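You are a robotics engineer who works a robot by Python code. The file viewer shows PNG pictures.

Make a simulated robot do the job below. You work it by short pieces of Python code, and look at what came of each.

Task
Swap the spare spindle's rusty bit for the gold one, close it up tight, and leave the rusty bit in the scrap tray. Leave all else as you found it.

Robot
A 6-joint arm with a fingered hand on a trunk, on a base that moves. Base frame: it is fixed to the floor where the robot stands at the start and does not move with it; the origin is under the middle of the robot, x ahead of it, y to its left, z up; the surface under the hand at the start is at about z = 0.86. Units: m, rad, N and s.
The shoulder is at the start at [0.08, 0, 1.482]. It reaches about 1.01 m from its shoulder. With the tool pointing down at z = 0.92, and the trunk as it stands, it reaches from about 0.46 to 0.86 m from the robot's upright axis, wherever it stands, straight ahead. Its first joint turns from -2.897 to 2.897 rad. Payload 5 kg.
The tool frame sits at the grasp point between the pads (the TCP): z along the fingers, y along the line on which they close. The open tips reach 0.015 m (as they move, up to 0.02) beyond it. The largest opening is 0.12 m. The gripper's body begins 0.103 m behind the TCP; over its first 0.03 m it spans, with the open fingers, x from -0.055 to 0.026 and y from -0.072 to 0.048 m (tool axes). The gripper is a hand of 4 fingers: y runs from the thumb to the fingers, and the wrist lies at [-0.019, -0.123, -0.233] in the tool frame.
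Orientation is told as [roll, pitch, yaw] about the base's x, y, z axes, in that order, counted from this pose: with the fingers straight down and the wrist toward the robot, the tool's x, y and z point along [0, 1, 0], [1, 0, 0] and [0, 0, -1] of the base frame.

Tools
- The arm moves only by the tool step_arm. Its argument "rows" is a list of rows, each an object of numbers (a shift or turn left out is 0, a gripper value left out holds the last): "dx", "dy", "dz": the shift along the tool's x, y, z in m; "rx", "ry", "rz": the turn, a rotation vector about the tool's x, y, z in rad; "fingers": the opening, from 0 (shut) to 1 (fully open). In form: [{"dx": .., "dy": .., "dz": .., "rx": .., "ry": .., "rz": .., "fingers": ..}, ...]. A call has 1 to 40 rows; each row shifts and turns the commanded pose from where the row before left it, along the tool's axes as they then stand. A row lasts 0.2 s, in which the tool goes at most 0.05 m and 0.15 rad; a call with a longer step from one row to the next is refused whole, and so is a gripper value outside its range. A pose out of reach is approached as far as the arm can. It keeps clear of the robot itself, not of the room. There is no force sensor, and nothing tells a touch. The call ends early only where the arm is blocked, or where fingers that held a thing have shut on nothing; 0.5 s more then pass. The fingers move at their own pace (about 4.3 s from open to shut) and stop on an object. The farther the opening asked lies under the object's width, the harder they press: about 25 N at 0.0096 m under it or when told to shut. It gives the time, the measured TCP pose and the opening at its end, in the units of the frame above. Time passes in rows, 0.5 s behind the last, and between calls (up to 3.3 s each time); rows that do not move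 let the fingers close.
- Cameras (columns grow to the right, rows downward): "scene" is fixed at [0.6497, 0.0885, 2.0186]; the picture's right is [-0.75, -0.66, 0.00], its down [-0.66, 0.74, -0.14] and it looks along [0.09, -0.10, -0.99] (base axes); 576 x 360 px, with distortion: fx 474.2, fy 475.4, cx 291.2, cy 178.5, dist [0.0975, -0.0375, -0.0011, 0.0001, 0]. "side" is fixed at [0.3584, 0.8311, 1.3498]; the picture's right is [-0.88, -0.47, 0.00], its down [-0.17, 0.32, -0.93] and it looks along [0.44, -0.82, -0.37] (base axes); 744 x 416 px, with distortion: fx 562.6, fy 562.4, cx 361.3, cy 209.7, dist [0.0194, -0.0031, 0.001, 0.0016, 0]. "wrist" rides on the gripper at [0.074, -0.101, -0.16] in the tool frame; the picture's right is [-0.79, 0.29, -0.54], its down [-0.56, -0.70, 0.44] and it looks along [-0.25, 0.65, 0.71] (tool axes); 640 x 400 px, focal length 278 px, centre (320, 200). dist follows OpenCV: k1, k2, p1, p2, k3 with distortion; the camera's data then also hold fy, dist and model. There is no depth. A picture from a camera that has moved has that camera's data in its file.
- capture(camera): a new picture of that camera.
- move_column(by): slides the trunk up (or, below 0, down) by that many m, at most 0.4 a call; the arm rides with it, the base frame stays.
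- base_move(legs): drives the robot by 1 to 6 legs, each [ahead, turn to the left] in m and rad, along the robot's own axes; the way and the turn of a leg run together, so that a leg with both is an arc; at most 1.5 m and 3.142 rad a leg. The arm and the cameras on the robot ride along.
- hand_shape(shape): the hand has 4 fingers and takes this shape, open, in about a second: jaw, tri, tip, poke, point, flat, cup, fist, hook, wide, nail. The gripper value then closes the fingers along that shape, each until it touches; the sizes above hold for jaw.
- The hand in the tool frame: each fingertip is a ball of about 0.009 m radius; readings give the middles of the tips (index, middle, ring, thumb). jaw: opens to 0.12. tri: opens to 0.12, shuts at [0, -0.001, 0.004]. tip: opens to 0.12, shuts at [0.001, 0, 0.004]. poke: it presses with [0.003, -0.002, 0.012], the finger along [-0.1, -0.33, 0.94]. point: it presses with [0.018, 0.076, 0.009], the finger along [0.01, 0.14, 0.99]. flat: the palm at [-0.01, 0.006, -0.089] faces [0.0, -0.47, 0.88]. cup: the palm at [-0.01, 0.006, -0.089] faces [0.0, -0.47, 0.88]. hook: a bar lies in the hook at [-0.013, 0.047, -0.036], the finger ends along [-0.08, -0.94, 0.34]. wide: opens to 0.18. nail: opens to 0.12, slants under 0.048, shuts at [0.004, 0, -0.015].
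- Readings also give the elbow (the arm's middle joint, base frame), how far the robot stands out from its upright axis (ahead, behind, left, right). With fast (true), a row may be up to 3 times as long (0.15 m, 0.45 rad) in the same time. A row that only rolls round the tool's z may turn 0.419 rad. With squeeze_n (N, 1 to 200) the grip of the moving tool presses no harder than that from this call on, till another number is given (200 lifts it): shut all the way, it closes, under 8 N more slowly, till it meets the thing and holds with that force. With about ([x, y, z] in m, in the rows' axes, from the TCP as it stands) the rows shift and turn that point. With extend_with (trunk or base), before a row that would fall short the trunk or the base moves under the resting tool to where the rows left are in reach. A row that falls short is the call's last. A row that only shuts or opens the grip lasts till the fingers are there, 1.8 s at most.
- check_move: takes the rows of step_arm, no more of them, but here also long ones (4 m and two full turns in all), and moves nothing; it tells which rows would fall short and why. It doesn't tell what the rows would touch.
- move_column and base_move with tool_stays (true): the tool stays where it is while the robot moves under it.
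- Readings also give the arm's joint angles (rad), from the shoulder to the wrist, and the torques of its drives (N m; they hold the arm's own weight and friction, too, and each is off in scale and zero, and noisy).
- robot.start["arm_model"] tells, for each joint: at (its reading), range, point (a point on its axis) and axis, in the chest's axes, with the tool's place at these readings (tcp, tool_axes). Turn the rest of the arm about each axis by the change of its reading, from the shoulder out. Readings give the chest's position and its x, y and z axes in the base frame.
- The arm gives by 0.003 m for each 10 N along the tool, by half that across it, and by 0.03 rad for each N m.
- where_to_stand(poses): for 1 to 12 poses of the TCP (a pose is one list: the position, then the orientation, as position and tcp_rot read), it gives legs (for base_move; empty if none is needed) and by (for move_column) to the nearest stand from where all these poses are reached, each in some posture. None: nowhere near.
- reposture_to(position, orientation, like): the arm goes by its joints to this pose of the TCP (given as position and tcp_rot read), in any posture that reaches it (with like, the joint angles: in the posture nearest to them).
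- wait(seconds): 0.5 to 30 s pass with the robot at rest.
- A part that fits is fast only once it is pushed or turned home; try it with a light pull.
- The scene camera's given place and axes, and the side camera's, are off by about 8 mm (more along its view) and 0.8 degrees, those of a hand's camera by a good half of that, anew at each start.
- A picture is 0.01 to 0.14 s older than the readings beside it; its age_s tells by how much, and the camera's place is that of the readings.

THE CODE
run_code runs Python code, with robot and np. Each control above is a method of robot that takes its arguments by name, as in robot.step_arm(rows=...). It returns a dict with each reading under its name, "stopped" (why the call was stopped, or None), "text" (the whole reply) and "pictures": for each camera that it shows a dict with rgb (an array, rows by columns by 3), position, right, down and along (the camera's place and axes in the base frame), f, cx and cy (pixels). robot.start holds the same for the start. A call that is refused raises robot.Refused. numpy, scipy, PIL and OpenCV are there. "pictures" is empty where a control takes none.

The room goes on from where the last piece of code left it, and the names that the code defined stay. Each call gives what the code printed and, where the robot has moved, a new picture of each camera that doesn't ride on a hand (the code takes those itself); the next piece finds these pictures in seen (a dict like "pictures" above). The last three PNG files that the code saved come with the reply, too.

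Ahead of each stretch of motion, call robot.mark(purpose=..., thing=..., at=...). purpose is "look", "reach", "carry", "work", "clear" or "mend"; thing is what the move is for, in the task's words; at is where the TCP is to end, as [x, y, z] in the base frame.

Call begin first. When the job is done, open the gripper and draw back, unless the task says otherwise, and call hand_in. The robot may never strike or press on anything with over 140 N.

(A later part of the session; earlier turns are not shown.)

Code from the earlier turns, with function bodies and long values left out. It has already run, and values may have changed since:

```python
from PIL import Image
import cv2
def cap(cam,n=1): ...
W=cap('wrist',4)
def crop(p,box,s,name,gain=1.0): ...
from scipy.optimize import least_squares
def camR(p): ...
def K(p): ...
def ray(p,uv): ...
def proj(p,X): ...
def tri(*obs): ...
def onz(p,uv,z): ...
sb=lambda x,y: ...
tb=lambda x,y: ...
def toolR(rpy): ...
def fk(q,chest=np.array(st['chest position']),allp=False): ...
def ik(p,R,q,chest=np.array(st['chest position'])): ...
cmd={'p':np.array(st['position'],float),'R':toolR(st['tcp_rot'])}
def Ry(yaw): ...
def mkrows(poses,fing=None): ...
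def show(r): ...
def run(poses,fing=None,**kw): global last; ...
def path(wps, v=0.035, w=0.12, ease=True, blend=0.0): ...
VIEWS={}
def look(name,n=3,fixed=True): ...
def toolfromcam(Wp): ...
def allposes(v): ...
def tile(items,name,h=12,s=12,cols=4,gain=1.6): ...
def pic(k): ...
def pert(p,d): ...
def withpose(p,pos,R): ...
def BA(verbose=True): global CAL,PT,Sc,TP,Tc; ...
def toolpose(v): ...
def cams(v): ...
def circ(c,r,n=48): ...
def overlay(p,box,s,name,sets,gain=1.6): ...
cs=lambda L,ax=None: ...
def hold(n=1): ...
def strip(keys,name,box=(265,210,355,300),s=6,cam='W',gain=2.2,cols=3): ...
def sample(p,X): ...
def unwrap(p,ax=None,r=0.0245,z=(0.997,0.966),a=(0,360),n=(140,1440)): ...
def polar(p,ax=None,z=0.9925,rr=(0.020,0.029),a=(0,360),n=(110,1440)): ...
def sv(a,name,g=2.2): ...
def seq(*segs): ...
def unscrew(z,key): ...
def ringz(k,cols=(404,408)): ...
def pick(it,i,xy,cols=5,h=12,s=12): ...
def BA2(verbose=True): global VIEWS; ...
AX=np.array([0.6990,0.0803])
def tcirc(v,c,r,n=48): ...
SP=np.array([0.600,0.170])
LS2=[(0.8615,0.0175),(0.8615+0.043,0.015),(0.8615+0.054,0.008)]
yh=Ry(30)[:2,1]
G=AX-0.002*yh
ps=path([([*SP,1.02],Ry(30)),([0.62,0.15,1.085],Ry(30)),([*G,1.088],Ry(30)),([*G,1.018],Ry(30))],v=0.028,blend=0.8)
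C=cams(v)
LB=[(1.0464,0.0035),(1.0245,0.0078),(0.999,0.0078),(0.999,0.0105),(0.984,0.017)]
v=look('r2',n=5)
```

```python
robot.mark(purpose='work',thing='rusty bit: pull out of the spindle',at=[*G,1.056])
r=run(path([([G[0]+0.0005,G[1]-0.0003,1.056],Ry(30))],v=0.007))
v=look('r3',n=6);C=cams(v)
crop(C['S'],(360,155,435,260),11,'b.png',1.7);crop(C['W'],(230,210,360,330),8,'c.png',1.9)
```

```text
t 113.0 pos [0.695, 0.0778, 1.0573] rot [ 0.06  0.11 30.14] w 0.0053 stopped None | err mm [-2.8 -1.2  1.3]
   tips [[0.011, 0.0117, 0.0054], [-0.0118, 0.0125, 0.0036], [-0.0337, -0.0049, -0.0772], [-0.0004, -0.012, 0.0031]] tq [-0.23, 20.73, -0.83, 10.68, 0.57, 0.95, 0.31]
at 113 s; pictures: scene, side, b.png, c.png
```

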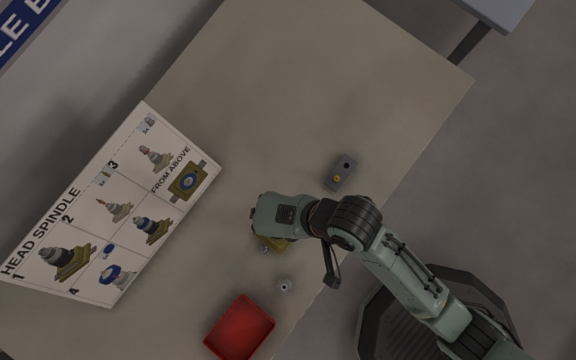

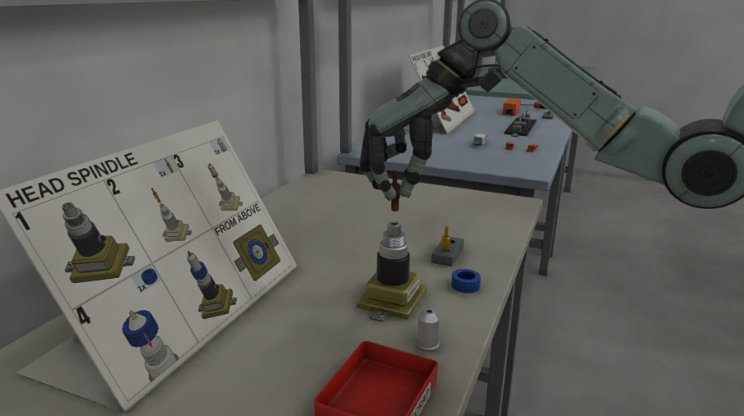

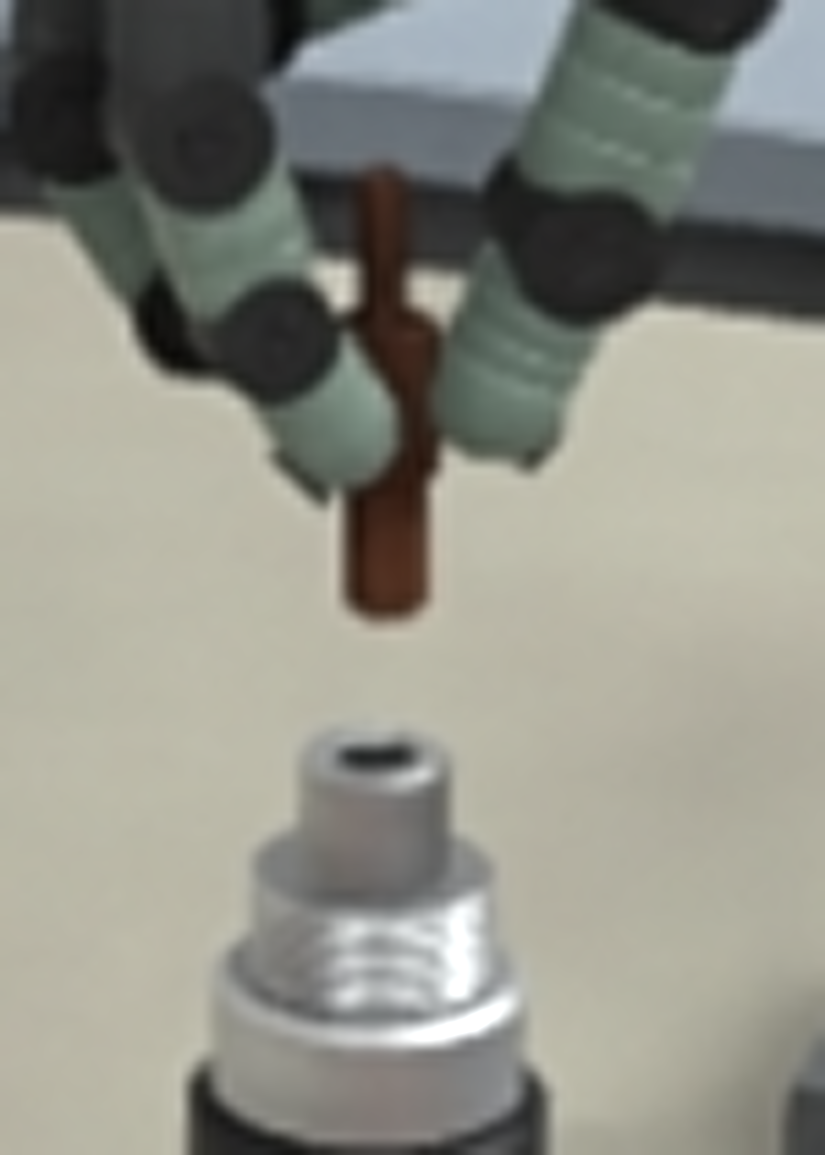

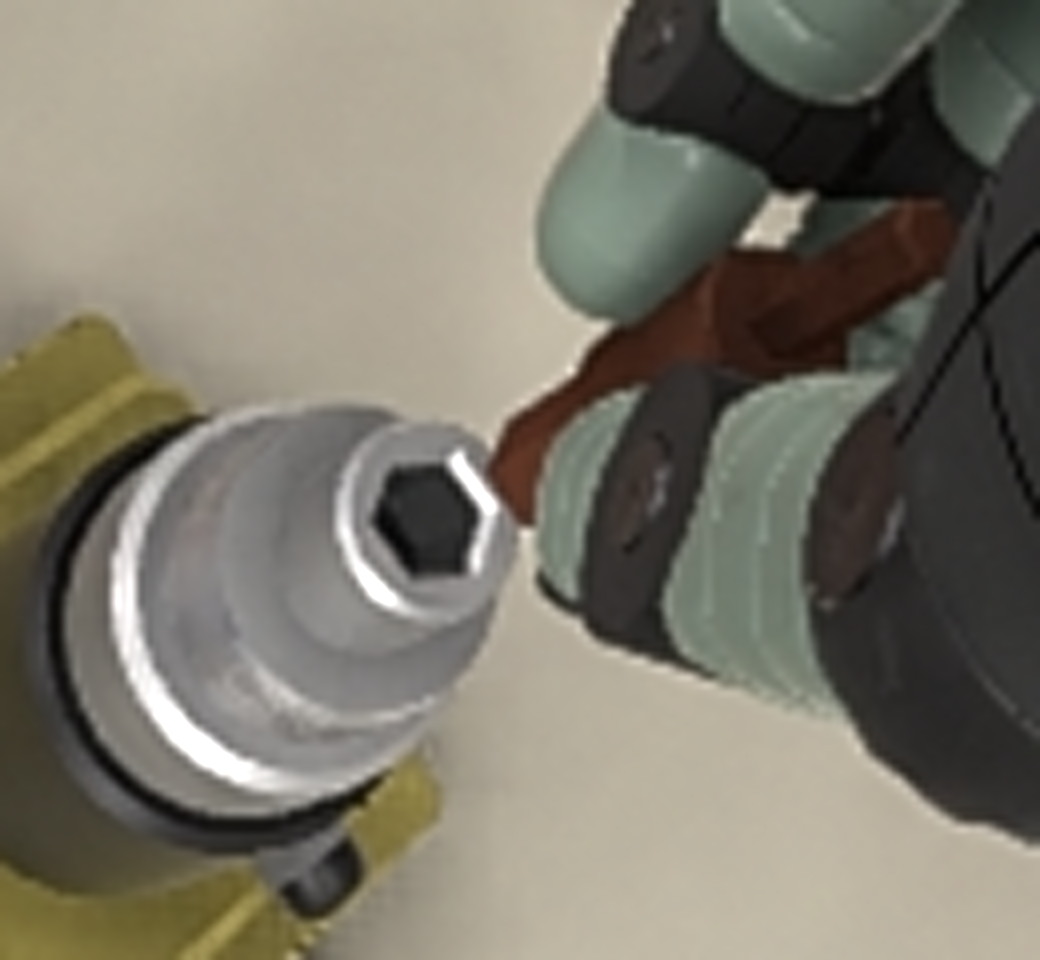

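```python
v=look('r3',n=16)
def rect(p,c,h=0.012,n=480):
    # top view: right = +X, up = +Y
    X,Y=np.meshgrid(np.linspace(-h,h,n),np.linspace(h,-h,n));return sample(p,np.stack([c[0]+X,c[1]+Y,0*X+c[2]],-1))
def hexdraw(im,h,cxy,R,ang,col=(0,255,0)):
    n=im.shape[0]
    for k in range(6):
        a=np.radians(ang+60*k);x=cxy[0]+R*np.cos(a);y=cxy[1]+R*np.sin(a)
        cv2.circle(im,(int((x+h)/2/h*n),int((h-y)/2/h*n)),3,col,-1)
    return im
def hexfit(mask,h):
    n=mask.shape[0];nl,lab=cv2.connectedComponents(mask.astype(np.uint8));m=(lab==lab[n//2,n//2]).astype(np.uint8)
    c=max(cv2.findContours(m,cv2.RETR_EXTERNAL,cv2.CHAIN_APPROX_NONE)[0],key=len)[:,0].astype(float)
    xy=np.c_[c[:,0]/n*2*h-h,h-c[:,1]/n*2*h]
    def f(x):
        a=np.radians(x[3]+30+60*np.arange(6));return ((xy-x[:2]*1e-3)@np.array([np.cos(a),np.sin(a)])).max(1)*1e3-x[2]
    b=min((least_squares(f,[0,0,h*400,a0],loss='soft_l1',f_scale=0.15) for a0 in (0,20,40)),key=lambda s:s.cost)
    return b.x[:2]*1e-3,b.x[2]*1e-3/np.cos(np.pi/6),b.x[3]%60,np.sqrt(np.mean(b.fun**2))
u8=lambda a,g=1.8:np.ascontiguousarray(np.clip(a*g,0,255).astype(np.uint8))
a=rect(cams(v)['W'],[*AX,0.998]);fa=hexfit(a.mean(2)<50,0.012);print('socket',fa)
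b=rect(cams(VIEWS['a1'])['W'],[*AX,1.0464],0.006)
c=rect(cams(VIEWS['a1'])['W'],PT['gtip'],0.006)
d=rect(cams(VIEWS['r1'])['W'],[*AX,1.0464],0.006)
e=rect(cams(VIEWS['s1'])['W'],[*AX,1.0464],0.006)
f=rect(cams(VIEWS['l1'])['W'],[*AX,1.0464],0.006)
Image.fromarray(np.vstack([np.hstack([hexdraw(u8(a),0.012,*fa[:3]),u8(b,3),u8(c,1.6)]),np.hstack([u8(d,4),u8(e,4),u8(f,4)])])).save('a.png')
```

```text
socket (array([-0.0012, -0.0007]), np.float64(0.006656934947070358), np.float64(35.39949923755832), np.float64(0.23061268746405653))
at 113 s; pictures: a.png
```

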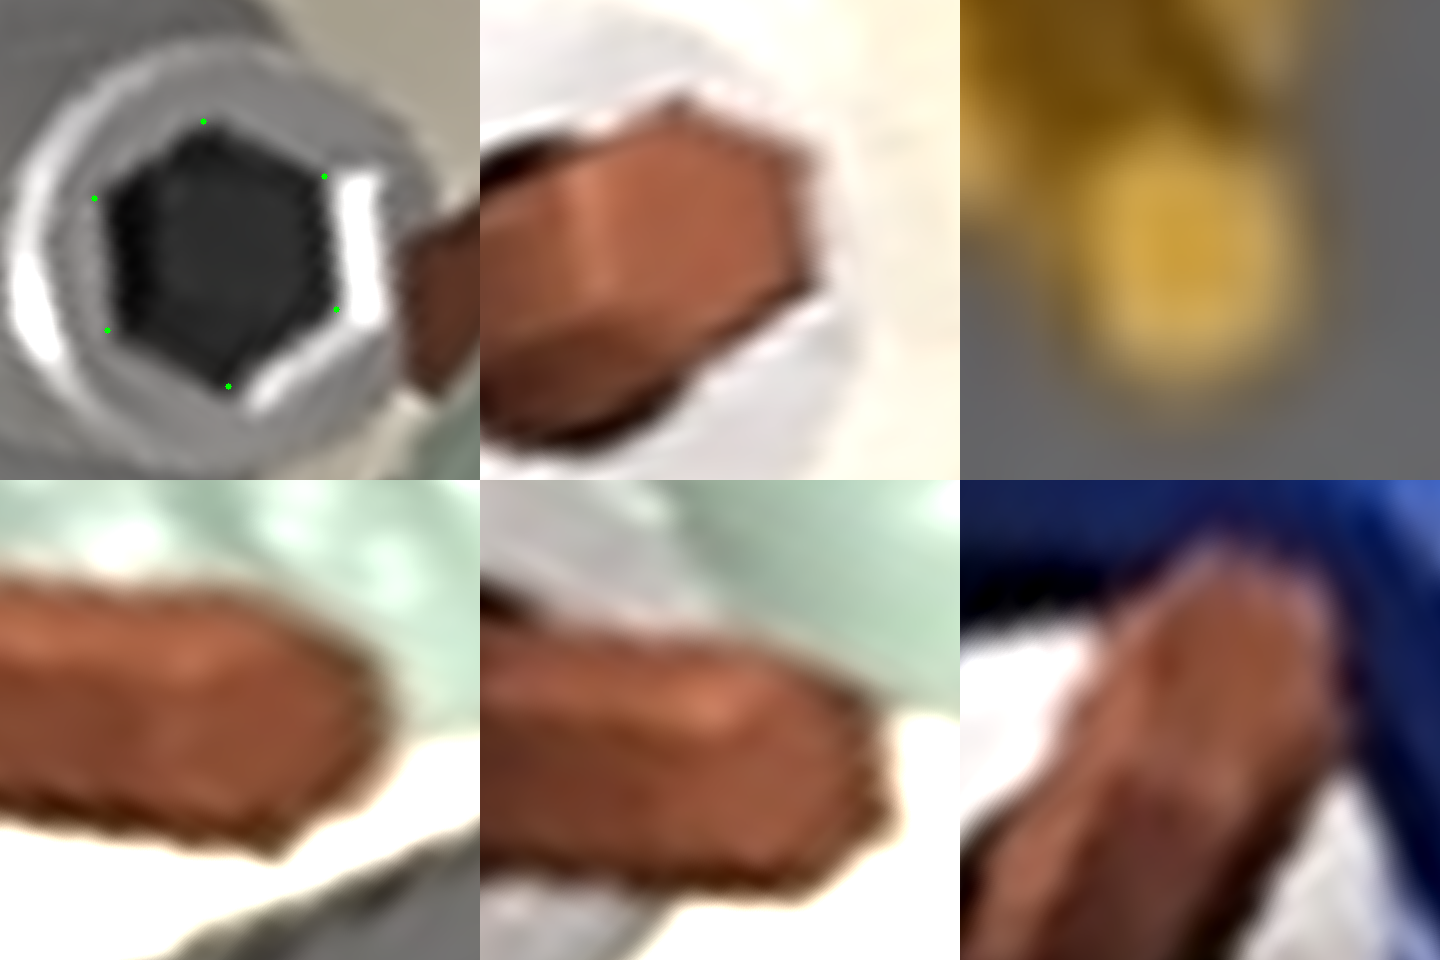

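```python
Wc=cams(VIEWS['u8'])['W']
print([onz(Wc,a,0.899).round(3) for a in [(251,117),(309,169),(296,84),(343,129)]],[onz(Sc,a,0.899).round(3) for a in [(363,342),(438,362),(314,401)]])
RL=toolR([np.radians(-40),0,0]);print(RL[:,2])
TRp=np.array([0.609,0.305])
robot.mark(purpose='carry',thing='rusty bit to the scrap tray',at=[*TRp,0.899])
ps,_=seq((lambda:path([([0.68,0.125,1.062],toolR([np.radians(-5),0,np.radians(24)])),([*TRp,0.985],RL),([*TRp,0.915],RL)],v=0.028,w=0.12,blend=0.8),None),(lambda:path([([*TRp,0.899],RL)],v=0.006,ease=False),None))
c=robot.check_move(rows=mkrows(ps));print(c['text'])
if 'every row is in reach' in c['text']:
    r=run(ps);v=look('t1');crop(v['W'],(0,0,640,400),2,'a.png',1.5);crop(v['S'],(280,280,480,416),6,'b.png',1.7)
```

```text
[array([0.559, 0.243, 0.899]), array([0.659, 0.247, 0.899]), array([0.553, 0.371, 0.899]), array([0.657, 0.376, 0.899])] [array([0.659, 0.259, 0.899]), array([0.554, 0.251, 0.899]), array([0.655, 0.389, 0.899])]
[ 0.     -0.6428 -0.766 ]
every row is in reach
fingertips at the last pose, as now bent (base frame): [[0.619, 0.311, 0.888], [0.62, 0.294, 0.903], [0.602, 0.329, 0.98], [0.595, 0.303, 0.896]]
t 116.7 pos [0.6072, 0.3065, 0.8986] rot [-40.22   0.     0.17] w 0.0052 stopped None | err mm [-1.8  1.5 -0.4]
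   tips [[0.0105, 0.011, 0.0051], [-0.0118, 0.0125, 0.0036], [-0.0337, -0.0049, -0.0772], [-0.0004, -0.012, 0.0031]] tq [-0.05, 23.06, -0.85, 9.95, -1.64, -0.28, 0.22]
at 117 s; pictures: scene, side, a.png, b.png
```

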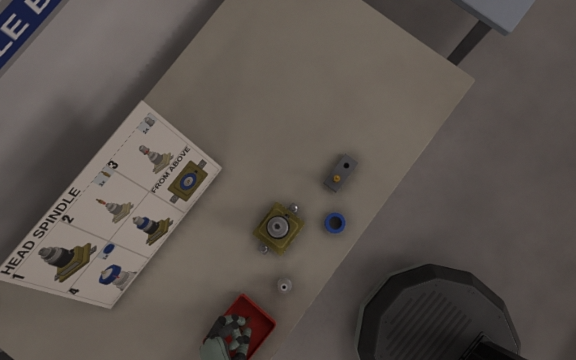

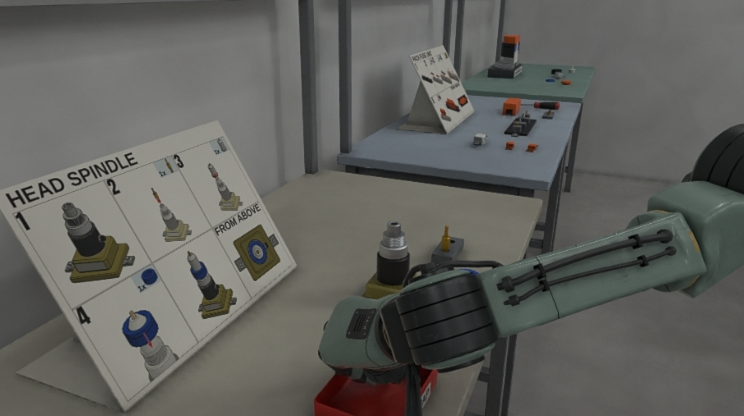

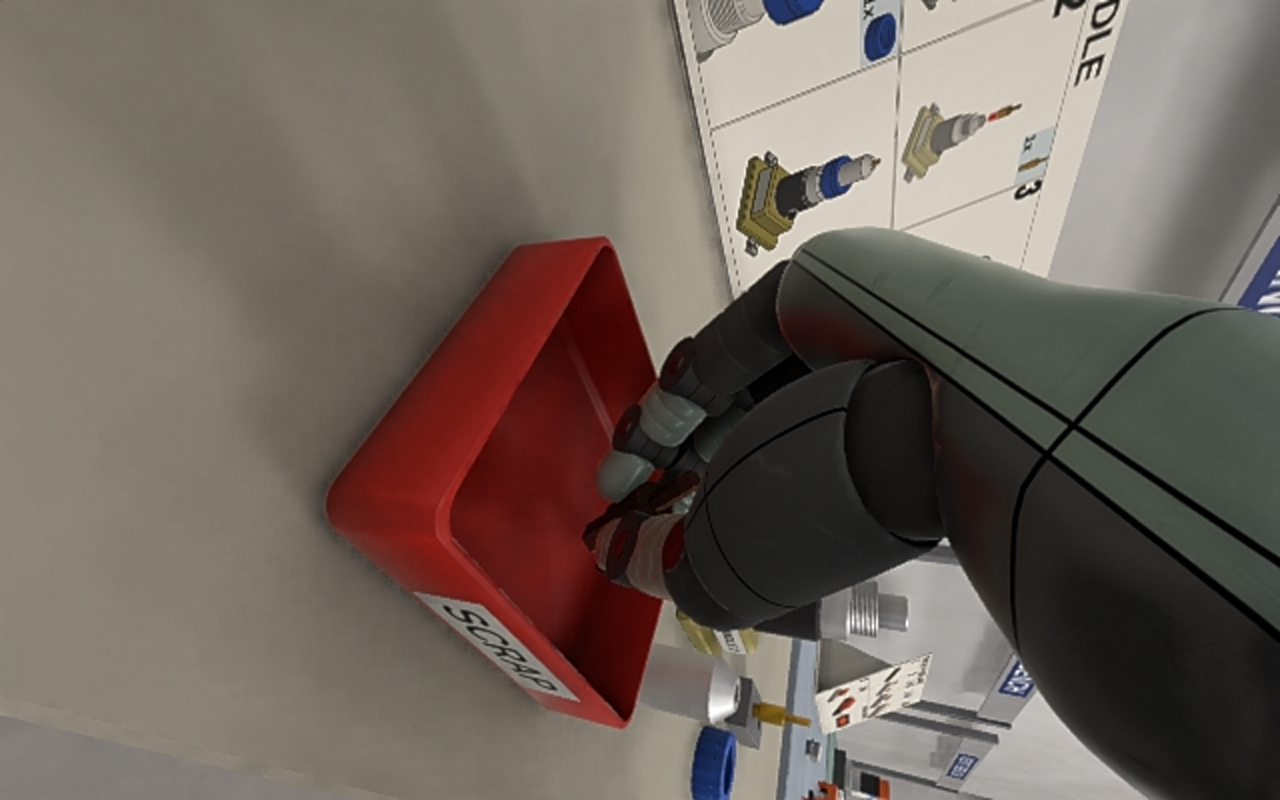

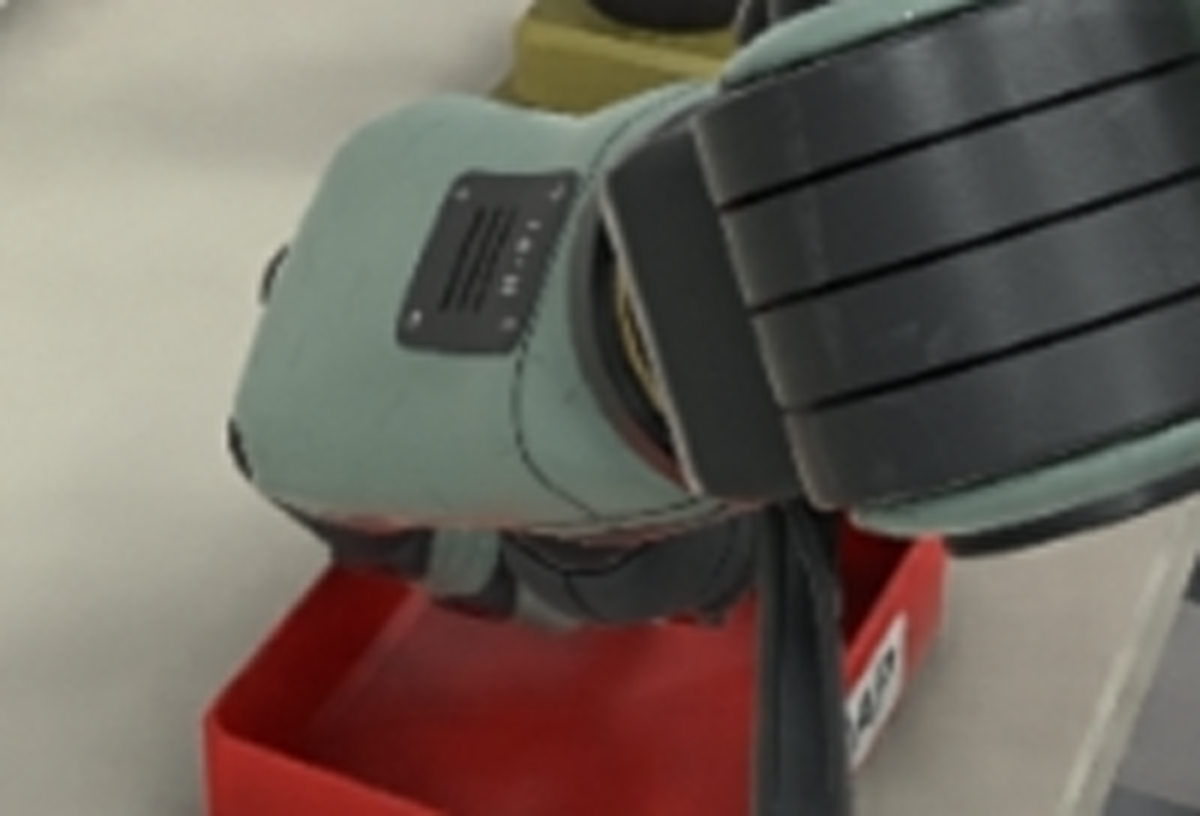

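```python
robot.mark(purpose='clear',thing='rusty bit in the scrap tray',at=[0.609,0.305,0.99])
r=run(*seq((lambda:hold(1),0.25),(lambda:hold(1),None),(lambda:path([([0.609,0.31,0.94],RL),([0.609,0.30,1.0],toolR([np.radians(-25),0,np.radians(8)]))],v=0.025,blend=0.6),None)))
v=look('t2');crop(v['W'],(0,0,640,400),2,'a.png',1.7)
```

```text
t 119.8 pos [0.6076, 0.3017, 1.0004] rot [-25.04  -0.23   8.08] w 0.0316 stopped None | err mm [-1.4  1.7  0.4]
   tips [[0.0106, 0.0238, 0.0038], [-0.0112, 0.0242, 0.0045], [-0.0327, -0.008, -0.0657], [-0.0004, -0.0254, 0.0046]] tq [-0.09, 20.67, -1.46, 10.72, -1.27, 0.58, 0.27]
at 120 s; pictures: scene, side, a.png
```

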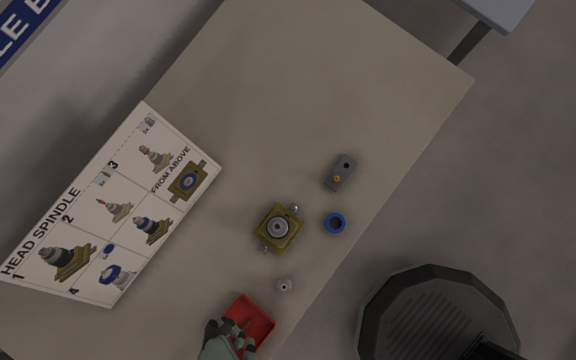

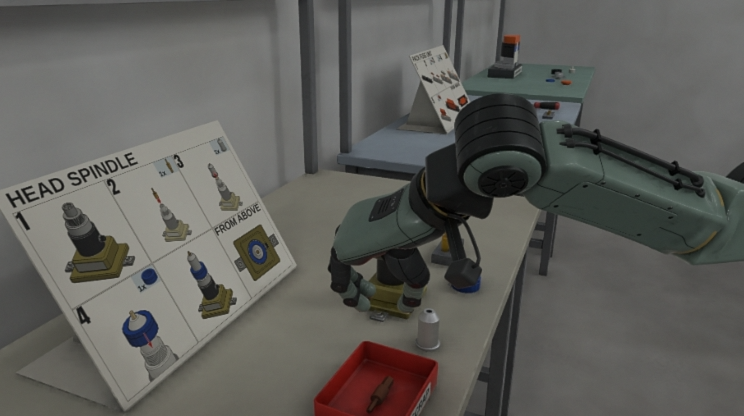

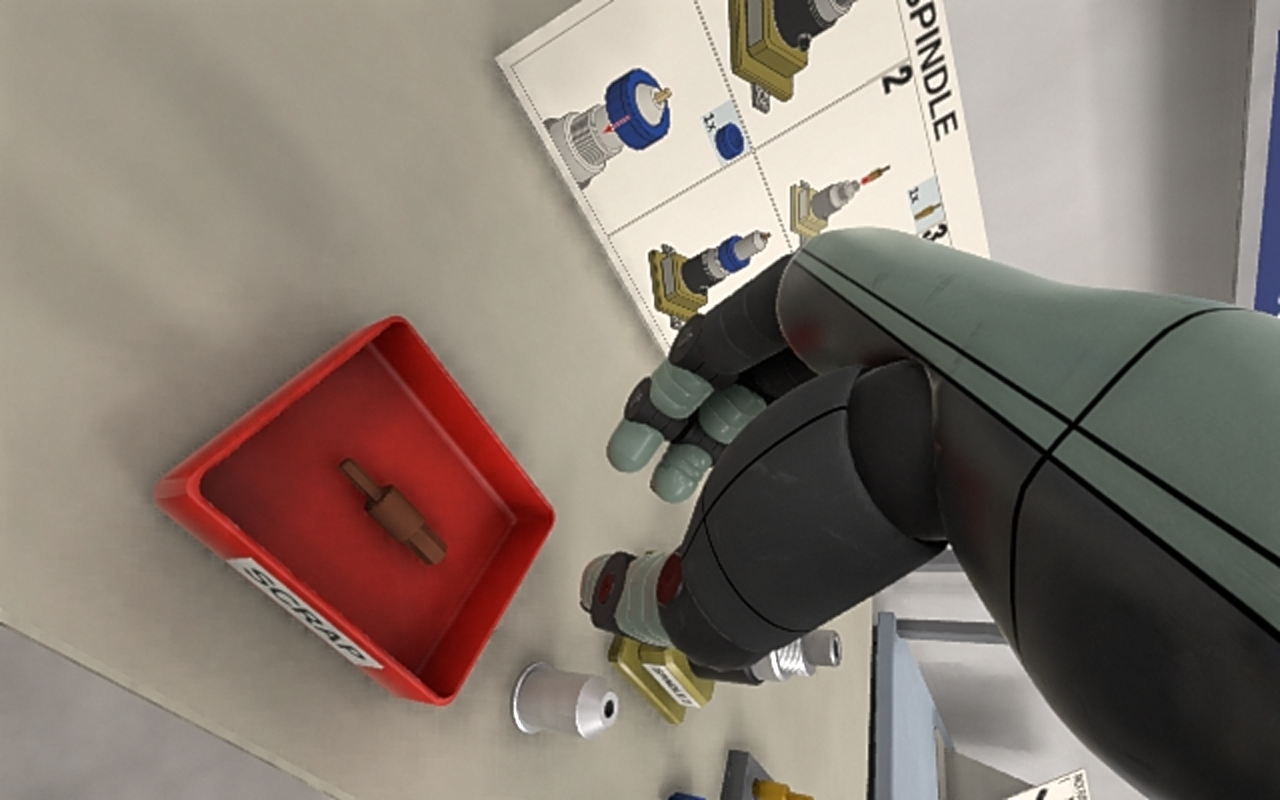

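```python
GB=PT['gtip'][:2].copy()
GG=GB-0.002*yh
robot.mark(purpose='reach',thing='gold bit',at=[*GG,0.904])
ps=path([([0.615,0.19,1.045],toolR([np.radians(-8),0,np.radians(22)])),([0.635,0.0,1.045],Ry(30)),([*GG,1.0],Ry(30)),([*GG,0.945],Ry(30))],v=0.034,blend=1.0)
r=run(ps,fing=0.32)
v=look('g2',n=16);C=cams(v)
LG=[(0.9317,0.0035),(0.9098,0.0078),(0.886,0.0078)]
overlay(C['W'],(250,230,340,320),11,'a.png',cs(LG,GB));overlay(C['S'],(415,190,485,275),12,'b.png',cs(LG,GB))
sv(rect(C['W'],PT['gtip'],0.008,640),'c.png',1.6)
```

```text
t 123.4 pos [0.6712, -0.1028, 0.9452] rot [ 0.11 -0.06 30.25] w 0.0376 stopped None | err mm [-0.6 -2.7  0.2]
   tips [[0.0116, 0.0284, 0.0059], [-0.0108, 0.0276, 0.0057], [-0.0327, -0.008, -0.0657], [0.0003, -0.0298, 0.0036]] tq [0.44, 19.21, -0.64, 11.17, 0.94, 0.68, 0.14]
at 123 s; pictures: scene, side, a.png, b.png, c.png
```

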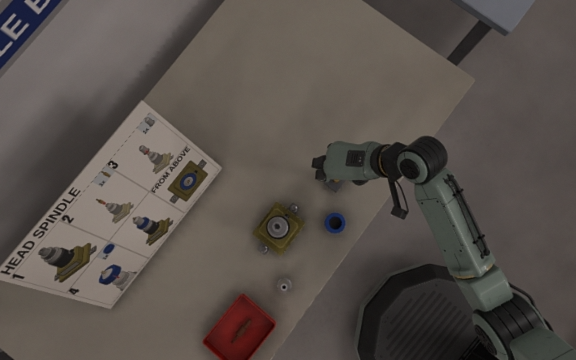

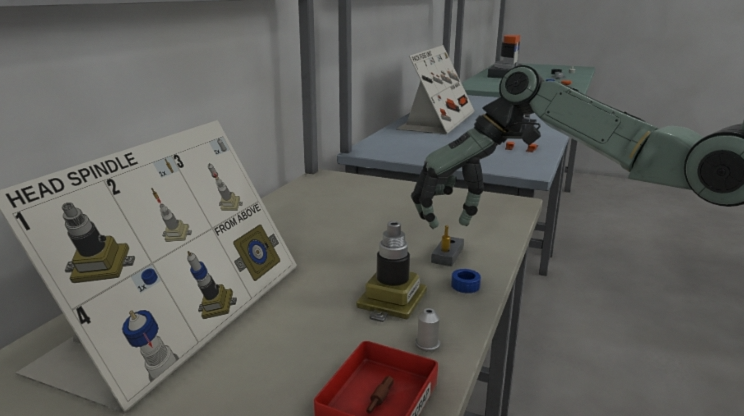

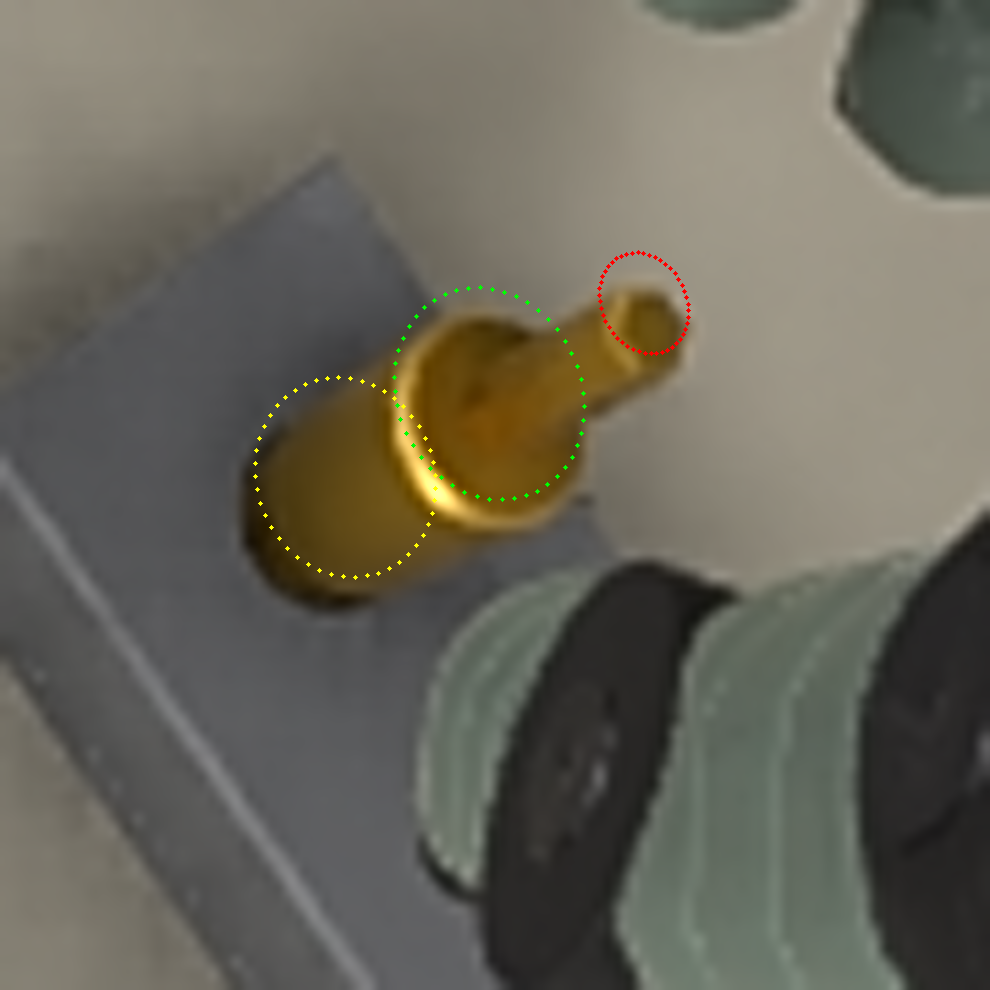

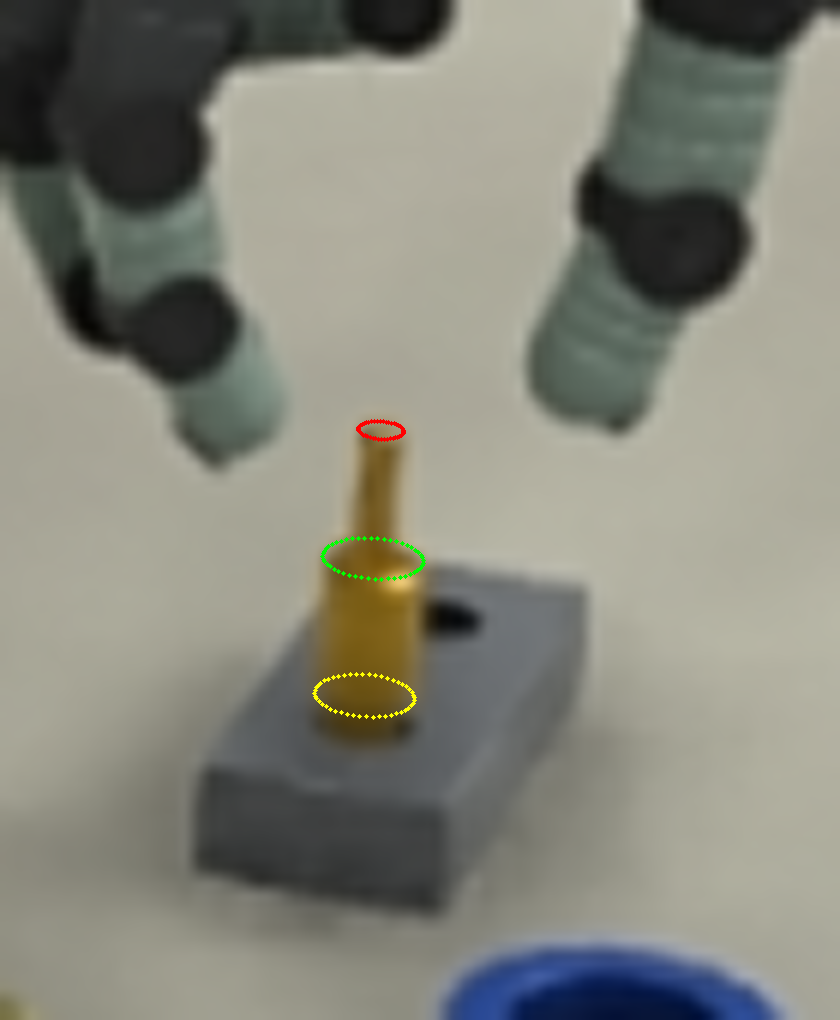

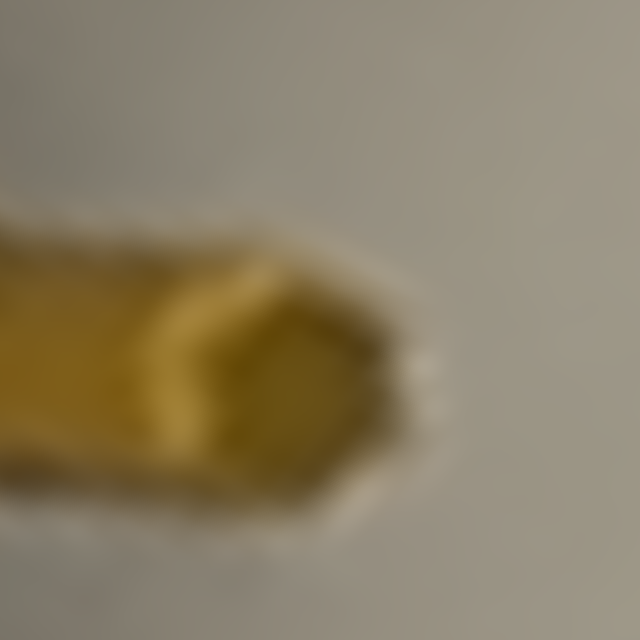

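```python
print(toolpose(v)[0])
GB=np.array([0.6731,-0.0999]);GG=GB-0.002*yh
r=run(path([([GG[0]+0.0008,GG[1]+0.0008,0.9035],Ry(30))],v=0.013),fing=0.26)
v=look('g3',n=16);C=cams(v);print(toolpose(v)[0])
LG=[(0.9317,0.0035),(0.9098,0.0078),(0.881,0.0078)]
overlay(C['W'],(270,215,360,305),11,'a.png',cs(LG,GB));strip(['r1','r2','g3'],'b.png',box=(285,215,360,290),s=7,gain=1.9)
sv(rect(C['W'],[*GB,0.9317],0.008,640),'c.png',2)
```

```text
[ 0.6719 -0.1024  0.9449]
t 124.7 pos [0.6714, -0.1007, 0.904] rot [ 0.   -0.17 30.25] w 0.0325 stopped None | err mm [-0.8 -0.6  0.5]
   tips [[0.0109, 0.0244, 0.0041], [-0.0109, 0.0248, 0.0031], [-0.0334, -0.008, -0.0649], [0.0008, -0.0251, 0.0035]] tq [0.43, 18.66, -1.01, 11.01, 1.02, 0.64, 0.22]
[ 0.6723 -0.1     0.9043]
at 125 s; pictures: scene, side, a.png, b.png, c.png
```

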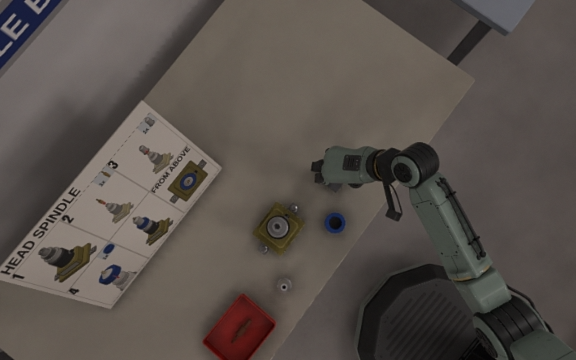

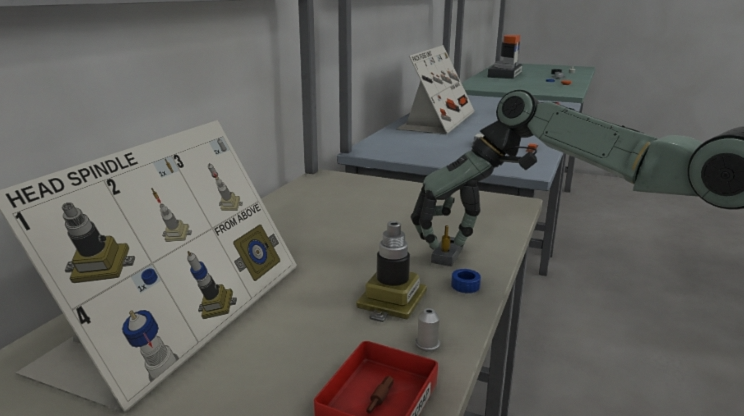

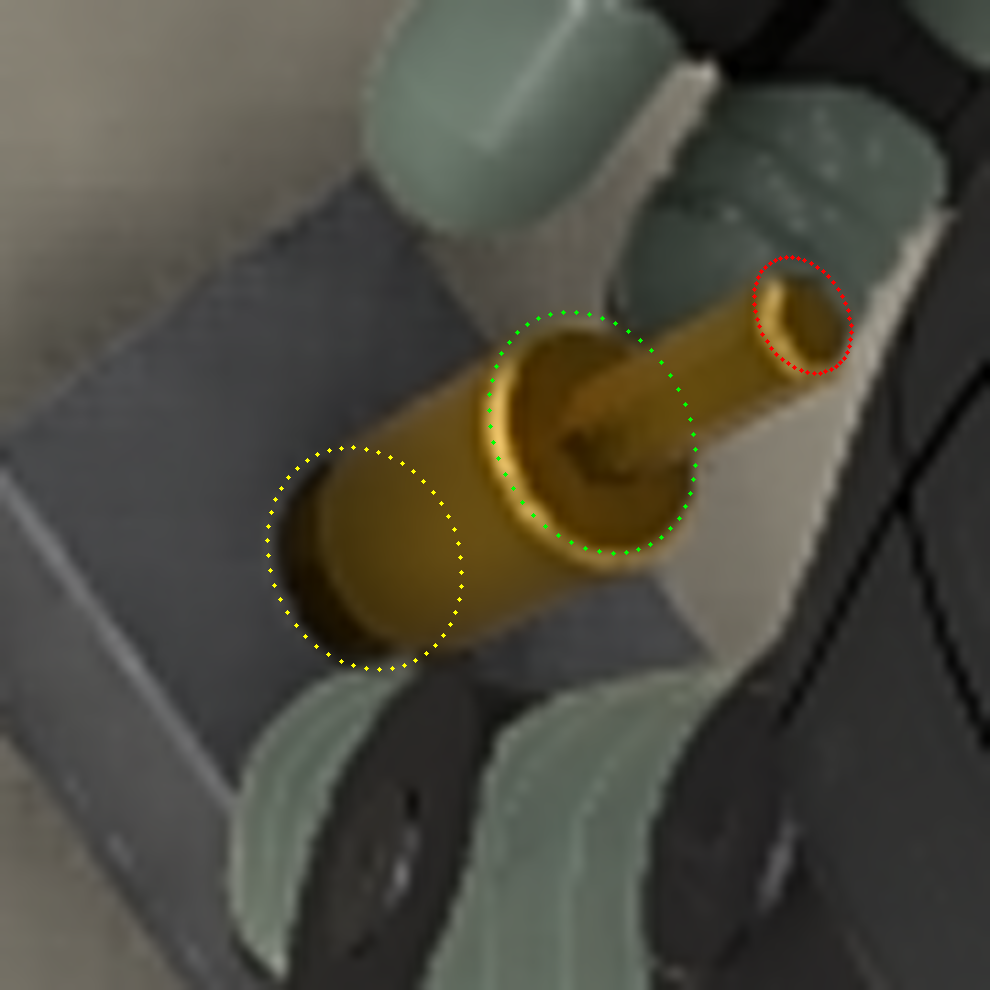

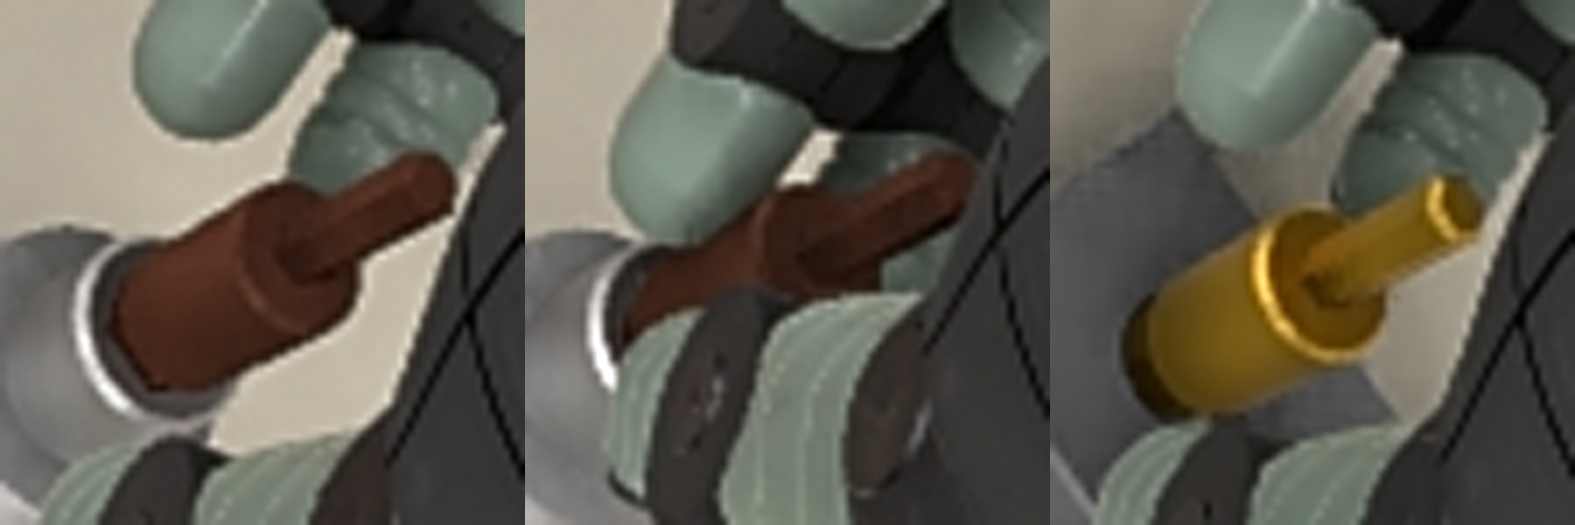

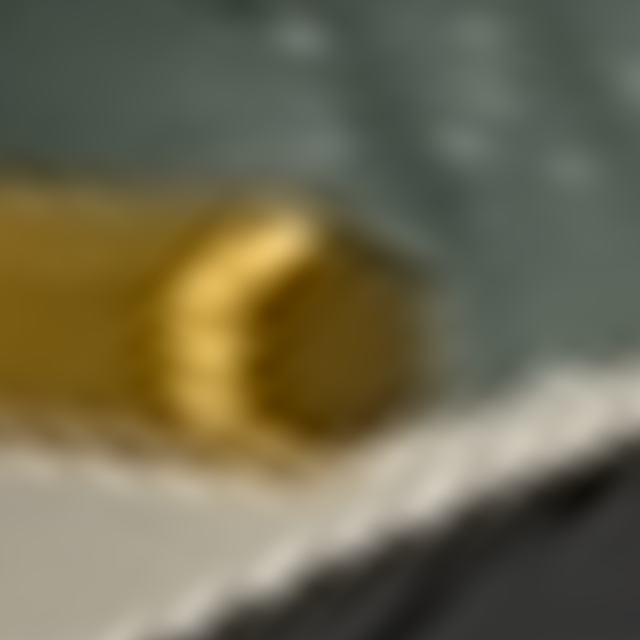

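```python
Wt=withpose(W,CAL[2],CAL[3])   # wrist camera in tool frame
a=onz(Wt,(285+408/7,215+207/7),-(0.9317-0.9043));b=onz(Wt,(285+425/7,215+181/7),-(1.0464-1.0178))
print(a,b)
d=Ry(30)@np.r_[(a-b)[:2],0];print(d)
r=run(*seq((lambda:path([(cmd['p']+0.7*d,Ry(30))]),0.2),(lambda:hold(1),0.0)),squeeze_n=12)
v=look('g4',n=8);strip(['g3','g4'],'b.png',box=(420,205,480,275),s=12,cam='S',gain=1.7);strip(['g3','r2','g4'],'c.png',box=(285,215,360,290),s=7,gain=1.9)
```

```text
[-0.0007  0.0003 -0.0274] [-0.001   0.0029 -0.0286]
[-0.0024 -0.0011  0.    ]
t 127.0 pos [0.6695, -0.1006, 0.904] rot [-0.06 -0.11 30.31] w 0.0069 stopped None | err mm [-1.   0.3  0.5]
   tips [[0.011, 0.0107, 0.0055], [-0.0101, 0.0124, 0.0052], [-0.0336, -0.0076, -0.0715], [0.0017, -0.0136, 0.0024]] tq [-0.18, 18.78, -1.55, 11.27, 1.12, 0.5, 0.19]
at 127 s; pictures: scene, side, b.png, c.png
```

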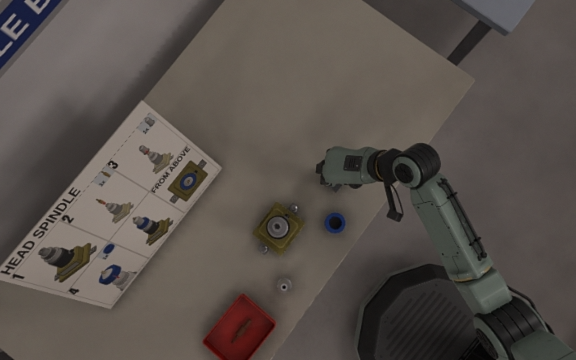

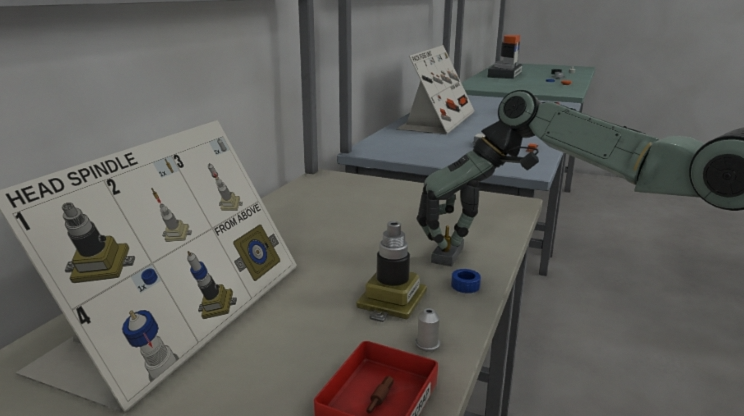

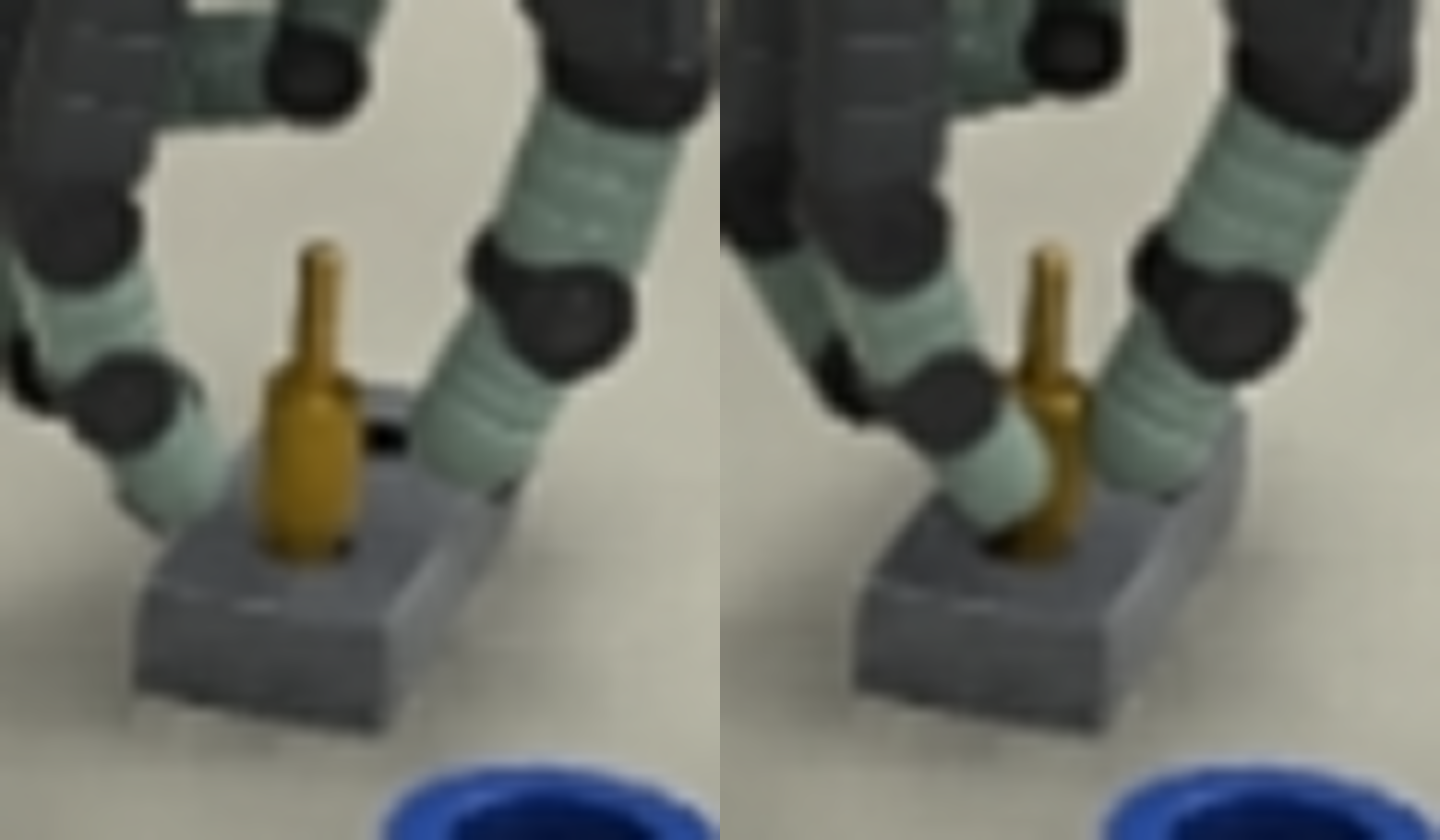

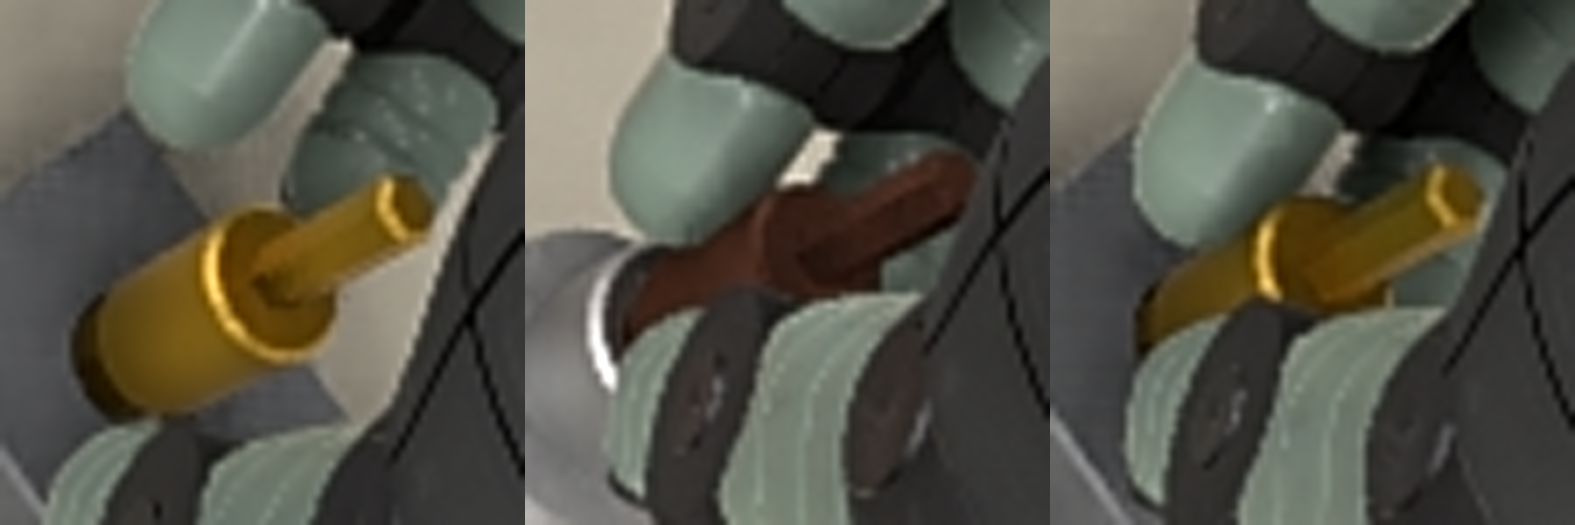

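```python
G=AX-0.0015*yh
robot.mark(purpose='carry',thing='gold bit into the spindle',at=[*G,1.018])
p0=cmd['p'].copy()+[0.001,0.0005,0]
r=run(*seq((lambda:path([([*p0[:2],0.932],Ry(30))],v=0.007,ease=False),None),(lambda:path([([*p0[:2],0.99],Ry(30)),([0.682,-0.02,1.065],Ry(30)),([*G,1.07],Ry(30)),([*G,1.054],Ry(30))],v=0.024,blend=0.8),None)))
v=look('g5',n=16);C=cams(v);print(toolpose(v)[0])
strip(['r3','g5'],'b.png',box=(370,160,425,245),s=12,cam='S',gain=1.7);strip(['r3','g5'],'c.png',box=(265,220,360,300),s=8,gain=1.9)
pz=toolpose(v)[0]
sv(np.hstack([rect(C['W'],[*(pz[:2]+0.0015*yh),pz[2]+0.0275],0.008,640),rect(cams(VIEWS['g4'])['W'],[*(GB-0.001),0.9317],0.008,640)]),'a.png',2)
```

```text
t 131.2 pos [0.6962, 0.0812, 1.0556] rot [ 0.06  0.   30.31] w 0.0066 stopped None | err mm [-1.5  1.6  1.6]
   tips [[0.011, 0.0107, 0.0055], [-0.0115, 0.0119, 0.0048], [-0.0326, -0.0046, -0.0778], [0.0002, -0.0123, 0.0034]] tq [0.83, 20.8, -1.43, 10.78, 0.74, 1.08, 0.17]
[0.6968 0.0805 1.0556]
at 131 s; pictures: scene, side, b.png, c.png, a.png
```

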